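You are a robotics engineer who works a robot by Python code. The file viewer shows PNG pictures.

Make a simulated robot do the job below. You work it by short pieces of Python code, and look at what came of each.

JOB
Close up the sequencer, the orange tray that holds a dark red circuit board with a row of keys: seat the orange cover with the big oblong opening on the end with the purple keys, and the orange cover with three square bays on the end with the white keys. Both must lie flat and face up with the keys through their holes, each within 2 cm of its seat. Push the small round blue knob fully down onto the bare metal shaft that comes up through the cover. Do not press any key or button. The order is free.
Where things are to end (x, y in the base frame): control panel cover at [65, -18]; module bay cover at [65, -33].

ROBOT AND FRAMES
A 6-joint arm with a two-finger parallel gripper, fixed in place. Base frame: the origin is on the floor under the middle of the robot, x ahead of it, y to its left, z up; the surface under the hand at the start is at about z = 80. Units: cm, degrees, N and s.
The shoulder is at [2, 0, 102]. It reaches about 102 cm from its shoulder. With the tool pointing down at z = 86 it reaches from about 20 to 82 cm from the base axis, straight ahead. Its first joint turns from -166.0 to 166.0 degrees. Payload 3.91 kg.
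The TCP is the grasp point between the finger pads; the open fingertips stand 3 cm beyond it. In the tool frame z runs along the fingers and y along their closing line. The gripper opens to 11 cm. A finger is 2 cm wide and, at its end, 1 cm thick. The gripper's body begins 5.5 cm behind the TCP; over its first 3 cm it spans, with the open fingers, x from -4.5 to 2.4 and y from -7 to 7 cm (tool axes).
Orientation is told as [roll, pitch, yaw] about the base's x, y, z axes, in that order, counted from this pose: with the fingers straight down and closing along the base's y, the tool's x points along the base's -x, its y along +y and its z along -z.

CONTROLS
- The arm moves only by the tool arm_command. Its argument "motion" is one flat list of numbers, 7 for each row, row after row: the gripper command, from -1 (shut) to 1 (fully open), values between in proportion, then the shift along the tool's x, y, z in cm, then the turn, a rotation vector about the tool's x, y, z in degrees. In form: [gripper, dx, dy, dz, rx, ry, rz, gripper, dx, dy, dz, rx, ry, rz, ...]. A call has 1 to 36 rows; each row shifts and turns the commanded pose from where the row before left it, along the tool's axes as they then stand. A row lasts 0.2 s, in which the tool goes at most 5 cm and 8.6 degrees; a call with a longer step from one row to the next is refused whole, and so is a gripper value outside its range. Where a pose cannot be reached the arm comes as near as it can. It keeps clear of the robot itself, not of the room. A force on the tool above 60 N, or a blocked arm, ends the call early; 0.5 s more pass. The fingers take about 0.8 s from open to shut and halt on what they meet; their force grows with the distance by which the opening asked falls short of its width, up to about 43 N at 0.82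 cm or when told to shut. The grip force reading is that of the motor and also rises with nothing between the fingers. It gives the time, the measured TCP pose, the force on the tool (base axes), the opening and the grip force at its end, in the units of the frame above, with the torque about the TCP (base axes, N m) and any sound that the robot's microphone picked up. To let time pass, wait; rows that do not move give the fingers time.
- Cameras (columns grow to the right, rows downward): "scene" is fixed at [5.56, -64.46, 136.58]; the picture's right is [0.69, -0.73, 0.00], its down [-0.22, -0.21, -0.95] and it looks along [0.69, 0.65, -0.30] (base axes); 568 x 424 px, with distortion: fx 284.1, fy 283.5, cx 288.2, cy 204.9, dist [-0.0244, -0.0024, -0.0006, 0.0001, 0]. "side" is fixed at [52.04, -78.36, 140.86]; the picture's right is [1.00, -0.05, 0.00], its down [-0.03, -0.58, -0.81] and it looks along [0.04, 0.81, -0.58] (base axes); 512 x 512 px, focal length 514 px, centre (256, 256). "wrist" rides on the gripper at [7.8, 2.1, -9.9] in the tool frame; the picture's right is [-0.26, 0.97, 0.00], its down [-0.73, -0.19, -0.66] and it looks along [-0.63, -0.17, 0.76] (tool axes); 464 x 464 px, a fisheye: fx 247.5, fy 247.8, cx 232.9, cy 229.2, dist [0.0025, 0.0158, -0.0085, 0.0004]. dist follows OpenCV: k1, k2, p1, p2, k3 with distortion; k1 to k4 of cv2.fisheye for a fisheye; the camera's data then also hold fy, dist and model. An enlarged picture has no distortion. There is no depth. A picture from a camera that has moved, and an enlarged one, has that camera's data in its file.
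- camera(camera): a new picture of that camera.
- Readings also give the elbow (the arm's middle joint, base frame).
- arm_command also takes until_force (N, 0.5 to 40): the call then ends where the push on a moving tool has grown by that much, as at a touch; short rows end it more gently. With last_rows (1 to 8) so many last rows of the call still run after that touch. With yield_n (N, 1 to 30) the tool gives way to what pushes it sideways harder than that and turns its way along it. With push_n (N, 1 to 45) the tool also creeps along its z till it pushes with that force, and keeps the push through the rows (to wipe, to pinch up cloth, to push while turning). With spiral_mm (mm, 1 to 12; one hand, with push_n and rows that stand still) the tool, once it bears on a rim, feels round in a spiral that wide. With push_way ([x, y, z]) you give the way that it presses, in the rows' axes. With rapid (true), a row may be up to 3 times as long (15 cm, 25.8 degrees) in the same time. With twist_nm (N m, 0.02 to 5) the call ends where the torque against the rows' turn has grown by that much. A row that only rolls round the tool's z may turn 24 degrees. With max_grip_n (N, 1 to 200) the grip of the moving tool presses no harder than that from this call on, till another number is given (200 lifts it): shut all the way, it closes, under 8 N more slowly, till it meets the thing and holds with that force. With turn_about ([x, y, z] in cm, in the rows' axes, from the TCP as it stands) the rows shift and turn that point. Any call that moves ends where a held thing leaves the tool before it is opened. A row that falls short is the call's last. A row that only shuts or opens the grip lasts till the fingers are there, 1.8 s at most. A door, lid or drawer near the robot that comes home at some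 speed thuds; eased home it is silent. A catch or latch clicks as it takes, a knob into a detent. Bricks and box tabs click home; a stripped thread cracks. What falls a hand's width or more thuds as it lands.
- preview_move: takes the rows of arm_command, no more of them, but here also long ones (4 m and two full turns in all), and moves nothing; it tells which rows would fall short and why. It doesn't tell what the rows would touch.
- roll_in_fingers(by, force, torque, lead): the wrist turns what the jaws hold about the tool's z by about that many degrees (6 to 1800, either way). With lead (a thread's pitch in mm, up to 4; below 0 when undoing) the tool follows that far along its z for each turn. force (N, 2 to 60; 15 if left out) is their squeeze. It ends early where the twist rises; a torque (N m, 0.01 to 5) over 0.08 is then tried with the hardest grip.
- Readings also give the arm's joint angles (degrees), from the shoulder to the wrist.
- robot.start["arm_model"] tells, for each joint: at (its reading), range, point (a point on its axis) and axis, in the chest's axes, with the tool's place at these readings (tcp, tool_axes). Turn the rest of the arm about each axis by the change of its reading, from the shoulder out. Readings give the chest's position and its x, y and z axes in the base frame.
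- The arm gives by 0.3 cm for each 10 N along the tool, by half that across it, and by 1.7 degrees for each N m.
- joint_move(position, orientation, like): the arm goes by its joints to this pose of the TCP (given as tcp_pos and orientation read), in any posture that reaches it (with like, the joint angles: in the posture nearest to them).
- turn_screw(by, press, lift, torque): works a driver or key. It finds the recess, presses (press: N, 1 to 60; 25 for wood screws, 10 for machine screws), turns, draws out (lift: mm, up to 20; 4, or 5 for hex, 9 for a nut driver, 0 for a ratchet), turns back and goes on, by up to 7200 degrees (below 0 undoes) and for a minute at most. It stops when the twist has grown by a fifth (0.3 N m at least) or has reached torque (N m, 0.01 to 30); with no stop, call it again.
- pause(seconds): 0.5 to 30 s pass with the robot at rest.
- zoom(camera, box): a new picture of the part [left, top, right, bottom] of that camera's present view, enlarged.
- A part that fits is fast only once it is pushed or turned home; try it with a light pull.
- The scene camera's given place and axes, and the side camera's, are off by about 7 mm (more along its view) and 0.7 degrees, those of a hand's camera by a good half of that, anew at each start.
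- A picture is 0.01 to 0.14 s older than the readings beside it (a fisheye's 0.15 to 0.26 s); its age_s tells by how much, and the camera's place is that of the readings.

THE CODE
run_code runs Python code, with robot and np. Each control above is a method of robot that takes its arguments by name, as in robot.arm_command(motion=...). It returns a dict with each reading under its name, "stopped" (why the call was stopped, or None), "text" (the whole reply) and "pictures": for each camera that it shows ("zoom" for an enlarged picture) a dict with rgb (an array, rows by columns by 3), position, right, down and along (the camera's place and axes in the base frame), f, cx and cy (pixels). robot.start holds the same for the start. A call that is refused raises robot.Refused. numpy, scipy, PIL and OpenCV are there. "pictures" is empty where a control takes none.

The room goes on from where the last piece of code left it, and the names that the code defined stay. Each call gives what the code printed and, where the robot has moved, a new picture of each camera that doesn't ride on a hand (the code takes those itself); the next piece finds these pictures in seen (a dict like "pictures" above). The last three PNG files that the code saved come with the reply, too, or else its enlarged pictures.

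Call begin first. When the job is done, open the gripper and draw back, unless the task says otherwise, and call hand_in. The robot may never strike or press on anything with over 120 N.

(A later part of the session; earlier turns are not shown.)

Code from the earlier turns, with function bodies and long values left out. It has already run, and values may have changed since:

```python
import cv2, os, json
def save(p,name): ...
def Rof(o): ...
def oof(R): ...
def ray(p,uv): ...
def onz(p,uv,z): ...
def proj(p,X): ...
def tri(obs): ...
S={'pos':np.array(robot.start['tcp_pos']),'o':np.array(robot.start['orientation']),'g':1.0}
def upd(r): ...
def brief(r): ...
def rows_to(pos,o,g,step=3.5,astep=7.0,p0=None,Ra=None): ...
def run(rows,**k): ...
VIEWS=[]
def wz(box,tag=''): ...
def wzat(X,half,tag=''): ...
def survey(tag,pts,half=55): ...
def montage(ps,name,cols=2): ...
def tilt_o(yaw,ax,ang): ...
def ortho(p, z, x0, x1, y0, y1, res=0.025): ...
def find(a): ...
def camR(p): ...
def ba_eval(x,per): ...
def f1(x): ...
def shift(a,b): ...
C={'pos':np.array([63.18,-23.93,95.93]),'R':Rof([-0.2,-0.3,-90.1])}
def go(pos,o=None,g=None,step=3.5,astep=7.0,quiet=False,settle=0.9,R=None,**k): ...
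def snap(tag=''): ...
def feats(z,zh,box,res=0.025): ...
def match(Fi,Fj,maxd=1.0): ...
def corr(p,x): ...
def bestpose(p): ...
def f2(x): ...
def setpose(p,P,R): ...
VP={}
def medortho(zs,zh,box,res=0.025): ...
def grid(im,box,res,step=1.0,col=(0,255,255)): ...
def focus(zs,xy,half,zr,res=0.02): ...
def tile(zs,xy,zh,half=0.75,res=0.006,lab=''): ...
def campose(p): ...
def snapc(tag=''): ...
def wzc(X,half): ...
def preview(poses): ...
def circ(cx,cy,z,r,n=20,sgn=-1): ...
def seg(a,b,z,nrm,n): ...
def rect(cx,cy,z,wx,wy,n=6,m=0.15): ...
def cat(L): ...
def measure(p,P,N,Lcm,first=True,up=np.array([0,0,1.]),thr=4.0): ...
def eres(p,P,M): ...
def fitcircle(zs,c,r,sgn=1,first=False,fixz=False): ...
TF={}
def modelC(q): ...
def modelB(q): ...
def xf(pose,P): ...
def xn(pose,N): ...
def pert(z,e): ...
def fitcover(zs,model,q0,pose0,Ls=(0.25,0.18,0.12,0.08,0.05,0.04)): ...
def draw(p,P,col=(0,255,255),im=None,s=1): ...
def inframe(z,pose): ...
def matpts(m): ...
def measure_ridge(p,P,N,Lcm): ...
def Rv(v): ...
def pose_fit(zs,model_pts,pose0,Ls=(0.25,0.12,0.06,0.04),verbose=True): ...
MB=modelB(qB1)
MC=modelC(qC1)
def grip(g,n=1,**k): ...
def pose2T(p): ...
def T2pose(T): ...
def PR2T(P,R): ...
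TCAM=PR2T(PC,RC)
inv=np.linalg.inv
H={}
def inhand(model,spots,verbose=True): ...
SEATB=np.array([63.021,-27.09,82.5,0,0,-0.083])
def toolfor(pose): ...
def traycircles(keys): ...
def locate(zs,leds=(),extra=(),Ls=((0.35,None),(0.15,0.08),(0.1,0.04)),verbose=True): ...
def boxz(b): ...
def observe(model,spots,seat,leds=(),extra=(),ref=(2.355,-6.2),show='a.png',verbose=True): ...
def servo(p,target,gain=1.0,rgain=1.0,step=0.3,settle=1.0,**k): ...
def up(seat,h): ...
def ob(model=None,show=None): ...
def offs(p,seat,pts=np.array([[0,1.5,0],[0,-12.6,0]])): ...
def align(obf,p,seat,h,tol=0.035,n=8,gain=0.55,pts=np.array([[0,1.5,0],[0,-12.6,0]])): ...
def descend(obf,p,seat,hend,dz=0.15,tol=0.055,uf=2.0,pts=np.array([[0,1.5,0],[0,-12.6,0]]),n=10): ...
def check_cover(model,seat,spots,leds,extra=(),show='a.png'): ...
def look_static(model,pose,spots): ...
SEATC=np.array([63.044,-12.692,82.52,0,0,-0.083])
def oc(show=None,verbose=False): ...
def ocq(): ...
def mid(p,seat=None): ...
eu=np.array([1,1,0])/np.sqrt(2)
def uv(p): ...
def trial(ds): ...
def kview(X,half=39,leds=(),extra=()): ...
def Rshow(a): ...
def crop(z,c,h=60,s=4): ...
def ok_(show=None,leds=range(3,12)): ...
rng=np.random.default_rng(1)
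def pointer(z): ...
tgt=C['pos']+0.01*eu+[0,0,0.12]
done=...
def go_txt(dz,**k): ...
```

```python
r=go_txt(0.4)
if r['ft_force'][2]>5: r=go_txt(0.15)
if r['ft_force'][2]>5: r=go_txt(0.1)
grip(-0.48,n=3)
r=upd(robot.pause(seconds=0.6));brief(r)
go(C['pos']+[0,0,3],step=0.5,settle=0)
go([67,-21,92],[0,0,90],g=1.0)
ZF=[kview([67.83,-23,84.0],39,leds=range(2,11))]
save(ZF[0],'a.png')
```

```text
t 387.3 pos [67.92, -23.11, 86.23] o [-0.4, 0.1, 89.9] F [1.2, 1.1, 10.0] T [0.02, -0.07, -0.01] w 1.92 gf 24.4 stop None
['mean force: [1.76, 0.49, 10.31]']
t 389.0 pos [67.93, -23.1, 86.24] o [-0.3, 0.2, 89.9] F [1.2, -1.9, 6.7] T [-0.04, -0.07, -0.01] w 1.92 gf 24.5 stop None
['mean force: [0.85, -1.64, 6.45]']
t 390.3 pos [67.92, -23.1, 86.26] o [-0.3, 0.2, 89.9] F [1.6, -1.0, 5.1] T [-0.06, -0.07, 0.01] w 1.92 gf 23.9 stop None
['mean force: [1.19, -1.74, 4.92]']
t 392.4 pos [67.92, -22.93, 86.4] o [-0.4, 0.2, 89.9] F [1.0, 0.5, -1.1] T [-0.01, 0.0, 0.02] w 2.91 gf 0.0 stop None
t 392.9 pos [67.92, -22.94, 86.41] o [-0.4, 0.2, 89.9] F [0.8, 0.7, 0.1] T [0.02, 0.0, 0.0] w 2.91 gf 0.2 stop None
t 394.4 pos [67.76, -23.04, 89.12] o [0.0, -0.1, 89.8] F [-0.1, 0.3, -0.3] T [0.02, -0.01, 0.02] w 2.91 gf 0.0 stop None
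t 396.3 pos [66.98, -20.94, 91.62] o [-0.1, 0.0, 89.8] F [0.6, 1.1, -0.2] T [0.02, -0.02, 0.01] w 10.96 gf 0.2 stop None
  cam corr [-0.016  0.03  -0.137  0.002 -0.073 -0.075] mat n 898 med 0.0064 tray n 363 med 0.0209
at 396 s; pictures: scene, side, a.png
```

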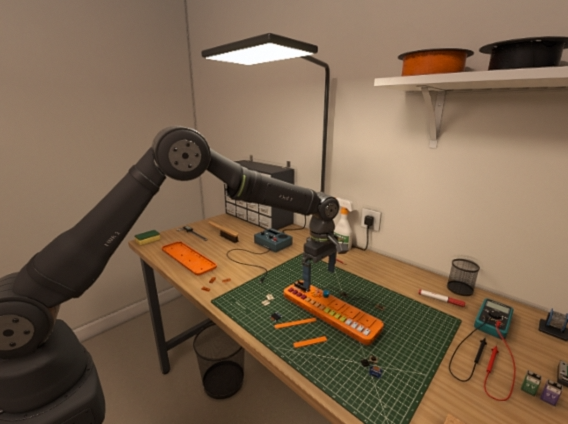

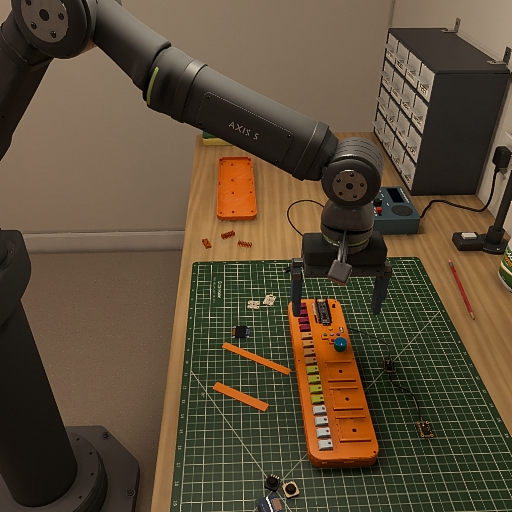

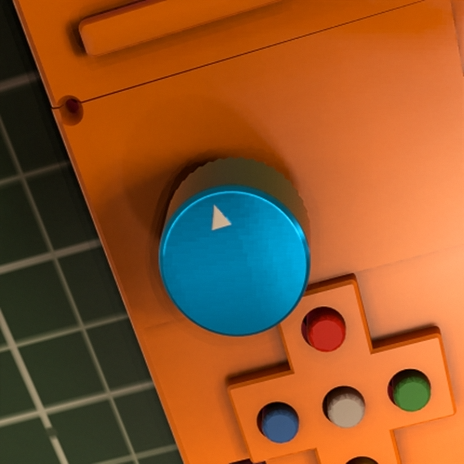

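```python
ZF=[];ZA=[]
for pos,o in [([67,-19,92],[0,0,90]),([67,-30,92],[0,0,90]),([68,-25,93],[0,0,0]),([64,-22,92],[0,0,-90]),([64,-33,92],[0,0,-90])]:
    go(pos,o,quiet=True)
    ZF.append(kview([67.83,-23,84.0],39))
    ZA+=[wzc(X_,55) for X_ in ([65.3,-15,82.5],[65.3,-25.5,82.5],[65.3,-36,82.5])]
def pointer2(z,X):
    u,v=proj(z,X)[0];u,v=int(round(u)),int(round(v))
    if not(22<u<442 and 22<v<442):return None
    a=z['rgb'][v-20:v+20,u-20:u+20,0].astype(float);m=a>0.5*(a.max()+np.median(a))
    n,lab,st,ce=cv2.connectedComponentsWithStats(m.astype(np.uint8));k=1+np.argmin(np.linalg.norm(ce[1:]-20,axis=1))
    return ce[k]+[u-20,v-20]
X0=[67.85,-23.6,84.32]
obs=[(z,pointer2(z,X0)) for z in ZF];obs=[o for o in obs if o[1] is not None]
PKf,res_=tri(obs);print('pointer',PKf,res_)
print('knob top',fitcircle(ZF,(67.85,-23.0,PKf[2]),0.94,sgn=1,first=True,fixz=True))
for k in ['L%d'%i for i in (1,2,4,6,8,9,11,13,16)]+['yel','grey','red','green','blue','reset']:
    c_,md,n=fitcircle(ZA,TF[k][:3],TF[k][3],sgn=(-1 if k[0]=='L' else 1),first=(k[0]=='L'));print(k,c_[:3]-TF[k][:3])
pC=pose_fit(ZA,MC,SEATC,Ls=(0.12,0.06,0.04));pB=pose_fit(ZA,MB,SEATB,Ls=(0.12,0.06,0.04))
print('centres',xf(pC,np.array([[2.355,-5.15,0]])),xf(pB,np.array([[2.355,-6.2,0]])))
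montage(ZF,'a.png',3)
```

```text
cam corr [ 0.029 -0.024 -0.097  0.029  0.01  -0.105] mat n 888 med 0.0057 tray n 0 med 0.0000
  cam corr [-0.024  0.032 -0.095  0.025  0.08  -0.077] mat n 860 med 0.0058 tray n 0 med 0.0000
  cam corr [ 0.039 -0.002 -0.089  0.056 -0.025 -0.028] mat n 962 med 0.0065 tray n 0 med 0.0000
  cam corr [ 0.025 -0.029 -0.044  0.086 -0.108 -0.027] mat n 800 med 0.0056 tray n 0 med 0.0000
  cam corr [-0.046  0.003 -0.059  0.055 -0.073  0.008] mat n 752 med 0.0057 tray n 0 med 0.0000
pointer [ 67.89  -23.629  84.444] [0.013 0.008 0.011 0.006 0.008]
knob top (array([ 67.881, -23.022,  84.444,   0.941]), np.float64(0.01101081510973666), 107)
L1 [ 0.058 -0.011  0.028]
L2 [ 0.056 -0.012  0.032]
L4 [ 0.051 -0.008  0.031]
L6 [ 0.046 -0.007  0.026]
L8 [ 0.042 -0.     0.028]
L9 [0.039 0.003 0.027]
L11 [0.037 0.002 0.021]
L13 [0.031 0.007 0.02 ]
L16 [0.026 0.009 0.013]
yel [0.046 0.002 0.01 ]
grey [ 0.049 -0.017  0.053]
red [ 0.056 -0.002 -0.023]
green [ 0.054  0.007 -0.028]
blue [ 0.049  0.003 -0.028]
reset [ 0.052 -0.013  0.019]
  cover [ 63.118 -12.757  82.541   0.04    0.085  -0.052] med 0.0069 p90 0.0240 n 1220
  cover [ 63.081 -27.093  82.527   0.087  -0.2    -0.18 ] med 0.0082 p90 0.0239 n 1080
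centres [[ 65.468 -17.909  82.534]] [[ 65.417 -33.3    82.526]]
at 410 s; pictures: scene, side, a.png
```

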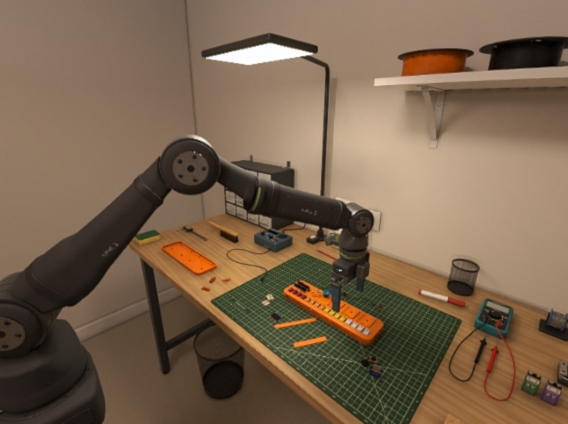

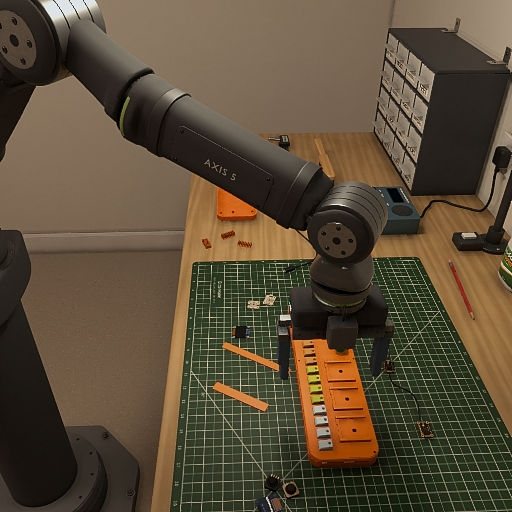

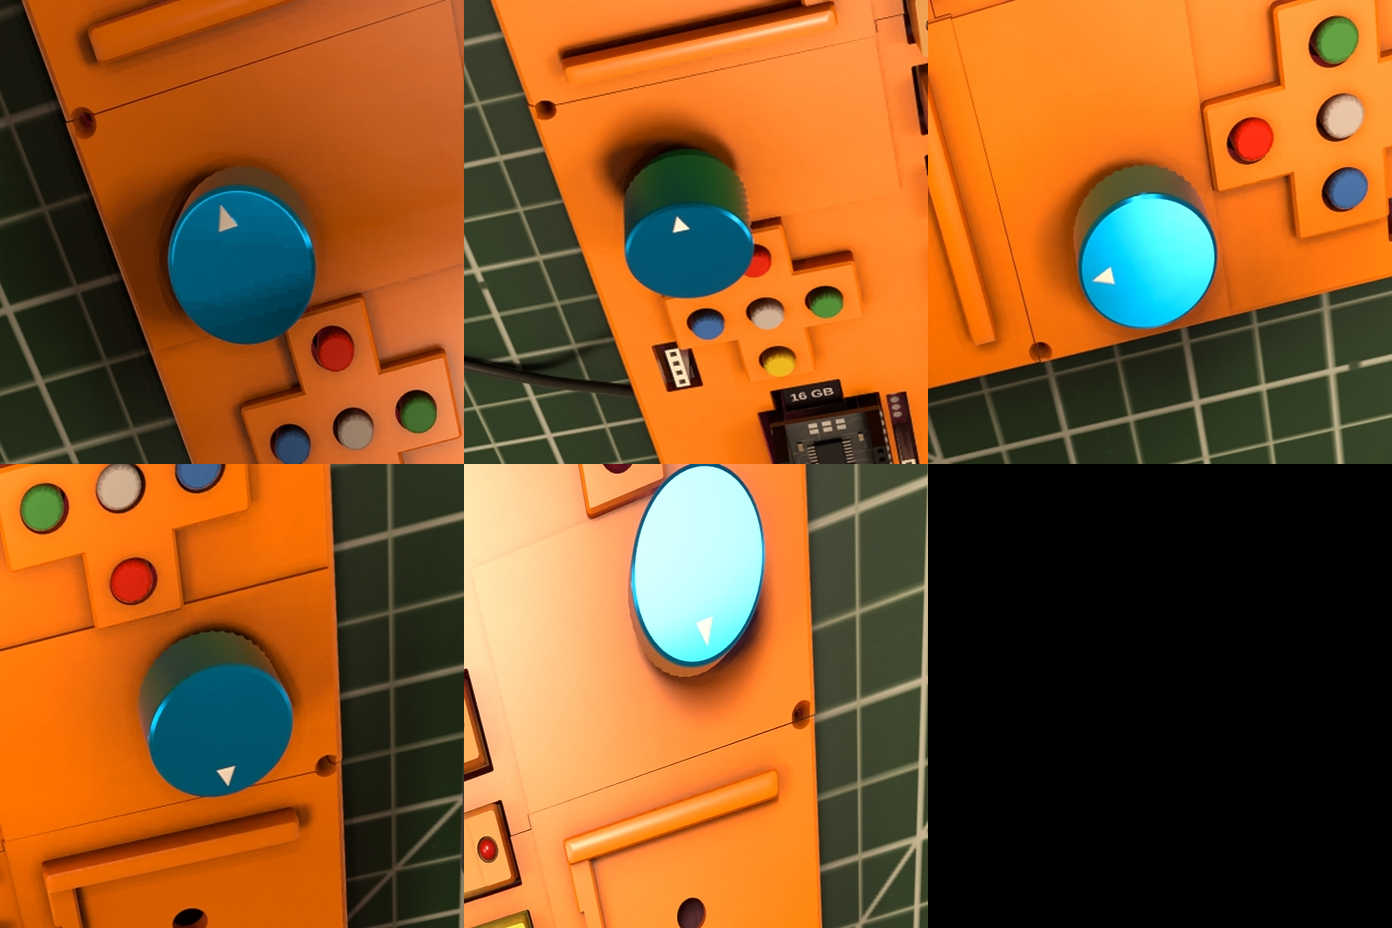

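```python
KX=np.array([67.88,-23.02])
go([66,-25,94],[0,0,0],settle=0,g=0)
go([KX[0],KX[1],90],[0,0,90],g=-1,settle=0.6)
def tv():
    w=snapc();zz=[boxz(b) for b in ([200,0,380,180],[20,30,200,210],[280,60,460,240])]
    P,R=locate(zz,(),(),verbose=False);VP[len(VIEWS)-1]=(P,R)
    Tt=PR2T(P,R)@inv(TCAM);tip=(Tt@[0,0,3,1])[:3];print('  tip',tip);return tip
tip=tv()
go(C['pos']+np.r_[KX-tip[:2],84.75-tip[2]],step=0.3,until_force=3);tip=tv()
zk=boxz([190,150,290,250]);save(zk,'a.png')
for i in range(9):
    r=go_txt(-0.11);tip=tv()
    if r['ft_force'][2]>9 or tip[2]<84.15:break
zk2=boxz([190,150,290,250]);montage([zk,zk2],'a.png',2)
```

```text
t 412.8 pos [66.1, -24.79, 93.62] o [0.0, -0.2, 0.1] F [-1.2, 0.1, 0.0] T [0.04, -0.01, 0.02] w 5.55 gf 0.2 stop None
t 416.6 pos [68.05, -22.85, 89.53] o [0.1, 0.2, 89.8] F [0.4, -0.1, -0.6] T [0.0, -0.01, 0.02] w 0.09 gf 0.0 stop None
  tip [ 67.984 -22.978  86.646]
t 419.3 pos [68.12, -23.04, 87.74] o [0.1, 0.2, 89.8] F [0.0, 0.1, 0.4] T [-0.03, 0.0, 0.02] w 0.09 gf 0.0 stop None
  tip [ 67.934 -23.076  84.721]
t 420.8 pos [67.95, -23.09, 87.72] o [0.1, 0.2, 89.8] F [-0.6, -1.1, 0.7] T [-0.01, 0.01, 0.02] w 0.09 gf 0.1 stop None
['mean force: [0.05, -0.08, 0.11]']
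  tip [ 67.934 -23.075  84.621]
t 422.3 pos [67.92, -23.06, 87.47] o [0.1, 0.2, 89.8] F [-0.2, 0.3, -0.3] T [0.01, 0.02, 0.0] w 0.09 gf 0.1 stop None
['mean force: [-0.48, -0.21, -0.07]']
  tip [ 67.863 -23.142  84.522]
t 423.7 pos [67.99, -23.06, 87.43] o [0.1, 0.2, 89.8] F [0.0, 0.0, 0.5] T [0.01, 0.01, -0.03] w 0.09 gf 0.0 stop None
['mean force: [0.12, -0.24, 0.0]']
  tip [ 67.863 -23.143  84.425]
t 425.4 pos [68.03, -23.05, 87.42] o [0.2, 0.2, 89.8] F [-1.3, -1.2, 4.4] T [-0.01, 0.05, 0.0] w 0.06 gf 0.7 stop None
['mean force: [-2.06, -1.47, 4.38]']
  tip [ 67.899 -23.136  84.41 ]
t 426.7 pos [68.02, -23.05, 87.42] o [0.1, 0.2, 89.8] F [-1.1, -0.9, 4.7] T [0.02, 0.03, -0.02] w 0.06 gf 1.3 stop None
['mean force: [-0.57, 0.09, 4.96]']
  tip [ 67.894 -23.136  84.41 ]
t 428.2 pos [68.03, -23.05, 87.41] o [0.1, 0.2, 89.8] F [-2.3, 0.9, 9.0] T [0.04, 0.09, -0.03] w 0.06 gf 1.0 stop None
['mean force: [-1.48, 0.3, 8.87]']
  tip [ 67.901 -23.137  84.407]
t 429.7 pos [68.04, -23.06, 87.41] o [0.1, 0.2, 89.8] F [-1.8, 1.1, 10.6] T [0.07, 0.08, -0.01] w 0.06 gf 1.0 stop None
['mean force: [-1.32, 0.4, 10.77]']
  tip [ 67.908 -23.138  84.405]
at 430 s; pictures: scene, side, a.png
```

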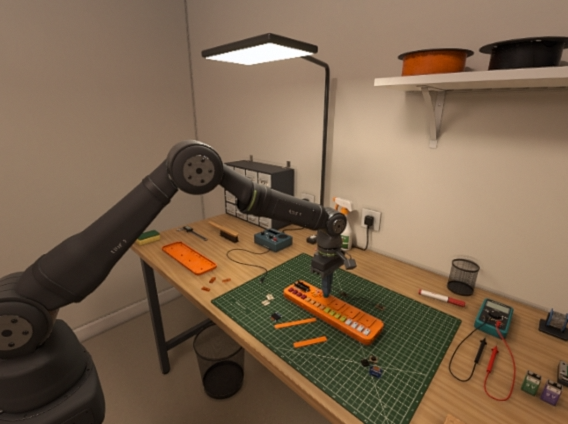

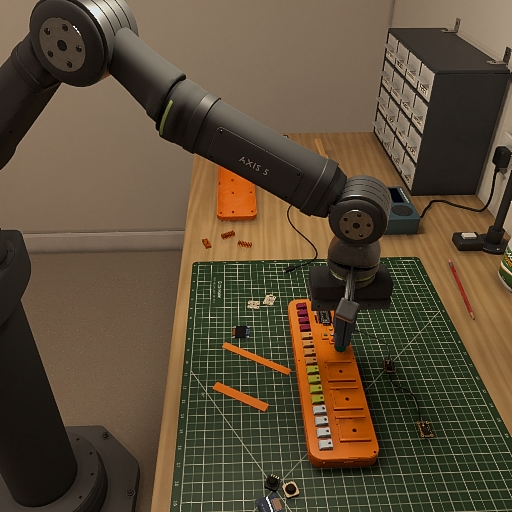

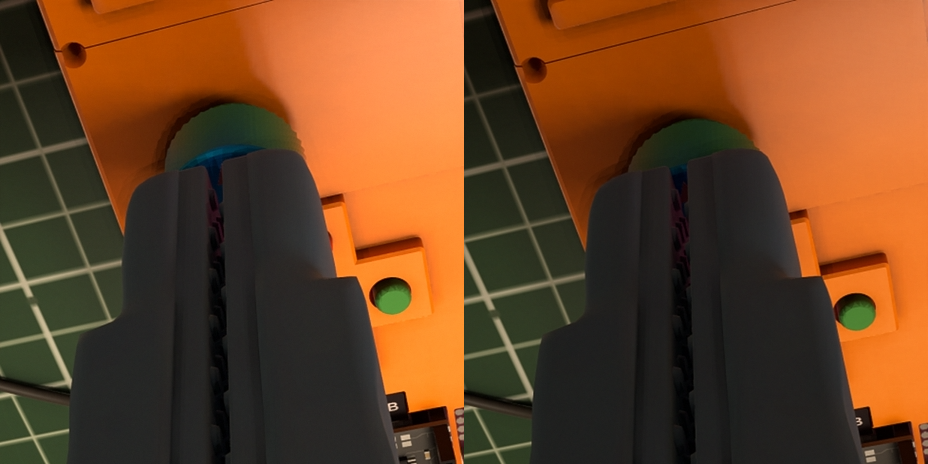

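```python
for i in range(6):
    r=go_txt(-0.14);tip=tv()
    if r['ft_force'][2]>26 or tip[2]<84.2:break
zk3=boxz([190,150,290,250]);montage([zk2,zk3],'a.png',2)
```

```text
t 431.1 pos [68.02, -23.05, 87.41] o [-0.2, 0.0, 89.9] F [0.2, -1.3, 12.2] T [0.0, 0.04, 0.02] w 0.06 gf 0.9 stop None
['mean force: [-0.44, -1.22, 12.64]']
  tip [ 67.903 -23.135  84.406]
t 432.5 pos [68.05, -23.06, 87.41] o [0.1, 0.0, 89.9] F [-3.1, 1.5, 16.5] T [0.1, 0.16, -0.04] w 0.06 gf 1.5 stop None
['mean force: [-2.68, 0.95, 17.14]']
  tip [ 67.921 -23.138  84.4  ]
t 433.9 pos [67.96, -23.11, 87.39] o [0.1, 0.0, 89.9] F [-2.8, 1.9, 18.4] T [0.1, 0.15, 0.01] w 0.06 gf 0.9 stop None
['mean force: [-2.82, 1.05, 19.13]']
  tip [ 67.929 -23.141  84.399]
t 435.3 pos [67.95, -23.1, 87.4] o [0.0, 0.1, 89.9] F [-2.6, -0.3, 20.4] T [0.04, 0.16, -0.01] w 0.06 gf 0.4 stop None
['mean force: [-1.93, -0.58, 20.53]']
  tip [ 67.92  -23.139  84.4  ]
t 436.7 pos [67.95, -23.1, 87.39] o [-0.1, 0.1, 89.9] F [-2.3, -0.1, 24.1] T [0.07, 0.12, 0.01] w 0.06 gf 0.9 stop None
['mean force: [-2.58, -0.38, 24.38]']
  tip [ 67.926 -23.138  84.397]
t 438.1 pos [67.96, -23.1, 87.39] o [-0.1, 0.1, 89.9] F [-3.6, -0.1, 28.6] T [0.09, 0.22, 0.01] w 0.06 gf 0.8 stop None
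['mean force: [-3.58, -0.31, 29.07]']
  tip [ 67.934 -23.137  84.394]
at 438 s; pictures: scene, side, a.png
```

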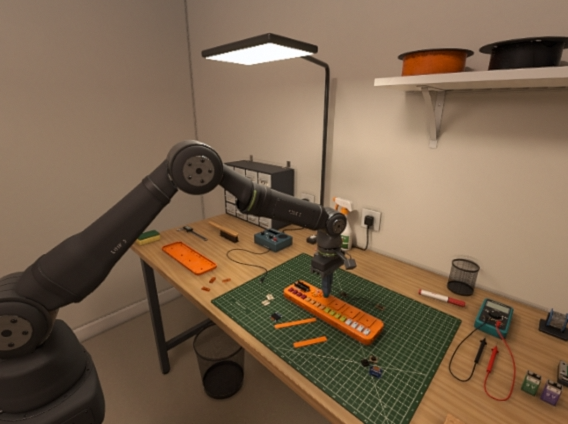

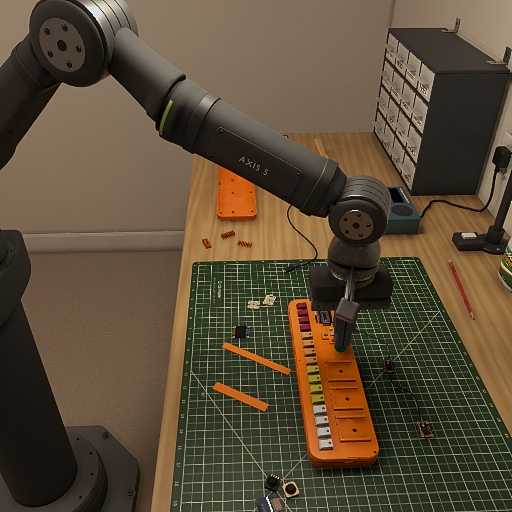

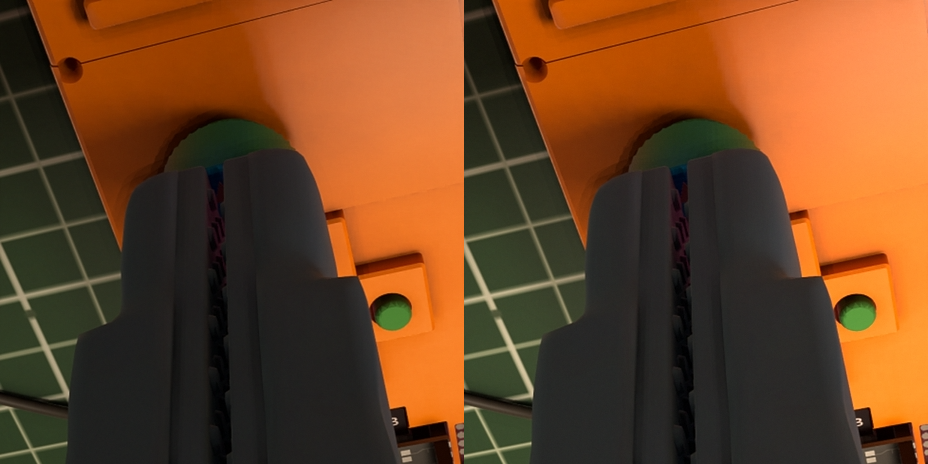

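```python
go(C['pos']+[0,0,1.2],step=0.15,settle=0.5)
go(C['pos']+[0,0,4],step=1,settle=0)
ZF2=[];ZA=[]
for pos,o in [([67,-19,92],[0,0,90]),([67,-30,92],[0,0,90]),([67,-25,94],[0,0,0])]:
    go(pos,o,g=1.0,quiet=True)
    ZF2.append(kview([67.88,-23,84.0],39))
    ZA+=[wzc(X_,55) for X_ in ([65.3,-15,82.5],[65.3,-25.5,82.5],[65.3,-36,82.5])]
obs=[(z,pointer2(z,PKf)) for z in ZF2];print('pointer',tri([o for o in obs if o[1] is not None]))
pC=pose_fit(ZA,MC,pC,Ls=(0.12,0.06,0.04));pB=pose_fit(ZA,MB,pB,Ls=(0.12,0.06,0.04))
print('centres',xf(pC,np.array([[2.355,-5.15,0]])),xf(pB,np.array([[2.355,-6.2,0]])))
go([50,10,108],[0,0,0],g=1.0)
a=robot.zoom(camera='side',box=[250,290,430,470])['pictures']['zoom']
b=robot.zoom(camera='scene',box=[275,262,395,352])['pictures']['zoom']
c=robot.zoom(camera='side',box=[300,300,385,385])['pictures']['zoom']
montage([a,b,c],'a.png',3)
s0=robot.start['pictures']['side']['rgb'];s1=robot.camera(camera='side')['pictures']['side']['rgb']
montage([s0,s1,np.clip(np.abs(s0.astype(int)-s1.astype(int))*2,0,255)],'b.png',3)
```

```text
t 440.6 pos [67.94, -23.09, 87.41] o [-0.1, 0.2, 89.9] F [1.7, -1.7, 4.4] T [0.0, -0.06, -0.02] w 0.06 gf 1.0 stop None
t 441.8 pos [67.91, -23.14, 91.09] o [0.0, 0.0, 89.9] F [0.4, 0.1, -0.9] T [-0.03, -0.01, 0.0] w 0.09 gf 0.0 stop None
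  cam corr [-0.033 -0.008 -0.22  -0.034  0.019 -0.033] mat n 879 med 0.0056 tray n 0 med 0.0000
  cam corr [ 0.01   0.039 -0.114 -0.112  0.055 -0.002] mat n 845 med 0.0056 tray n 0 med 0.0000
  cam corr [ 0.06  -0.005 -0.213  0.099  0.032 -0.087] mat n 975 med 0.0065 tray n 0 med 0.0000
pointer (array([ 67.914, -23.613,  84.437]), array([0.009, 0.004, 0.006]))
  cover [ 63.162 -12.736  82.523   0.02    0.044  -0.139] med 0.0048 p90 0.0332 n 872
  cover [ 63.105 -27.075  82.517   0.041  -0.281  -0.252] med 0.0059 p90 0.0241 n 559
centres [[ 65.504 -17.891  82.519]] [[ 65.432 -33.285  82.524]]
t 453.9 pos [50.07, 10.01, 107.49] o [0.0, -0.1, 0.2] F [0.2, 0.7, 0.0] T [-0.03, 0.01, -0.01] w 10.95 gf 0.0 stop None
at 454 s; pictures: scene, side, a.png, b.png
```

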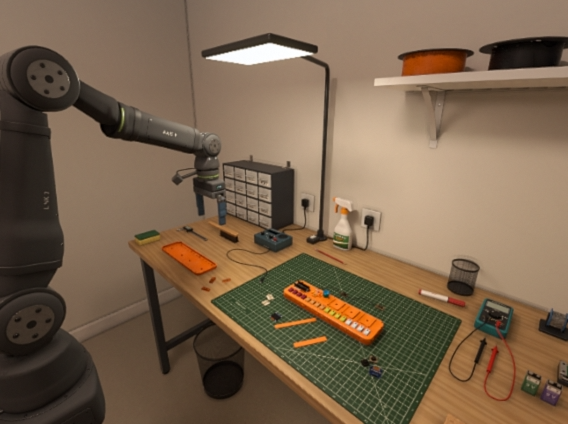

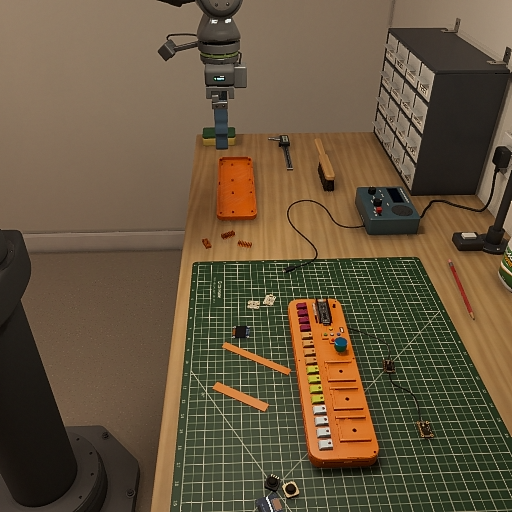

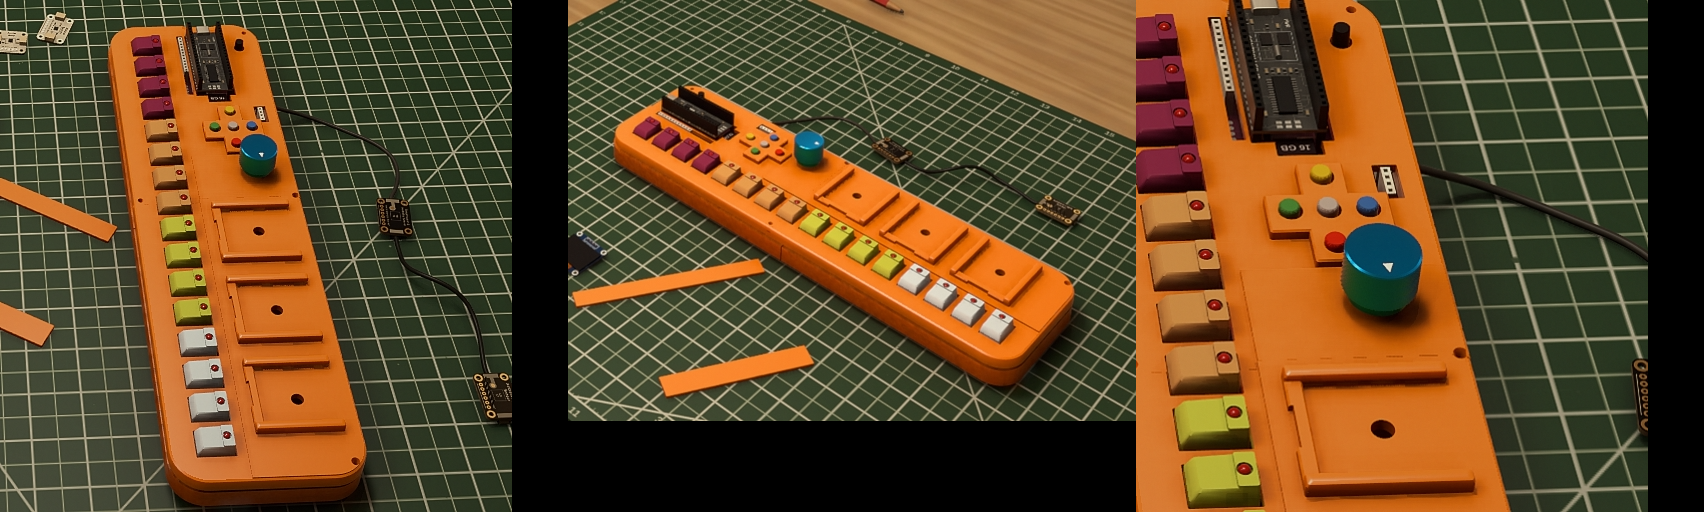

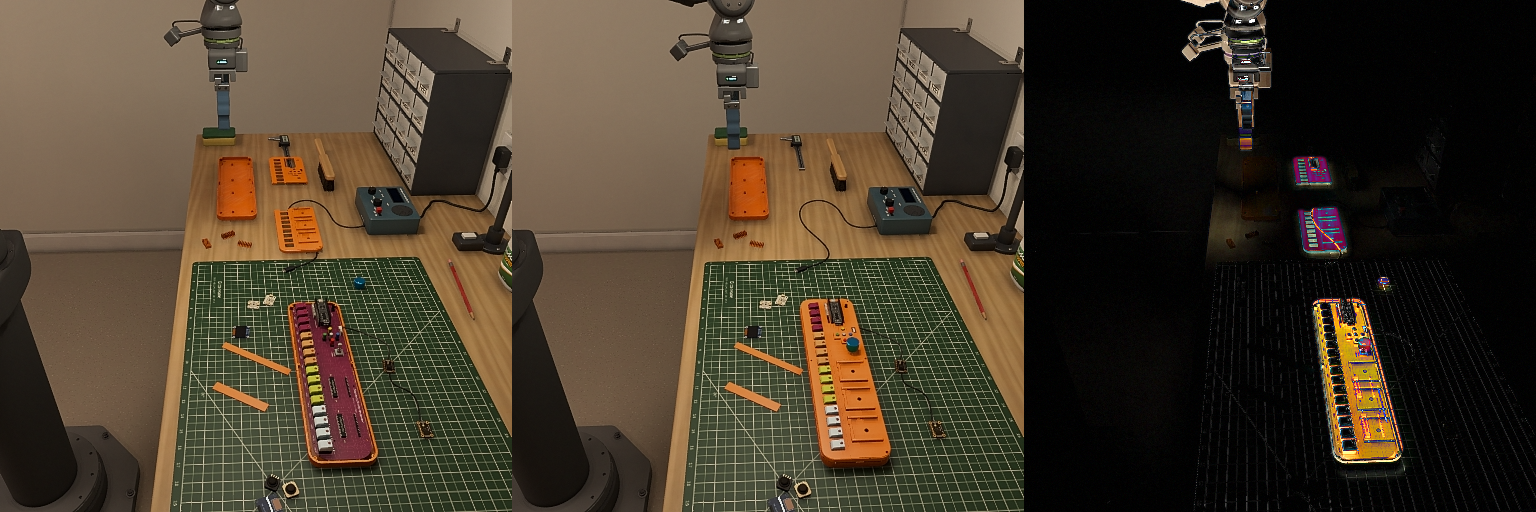

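Request:
hand_in()

```text
Handed in.
```

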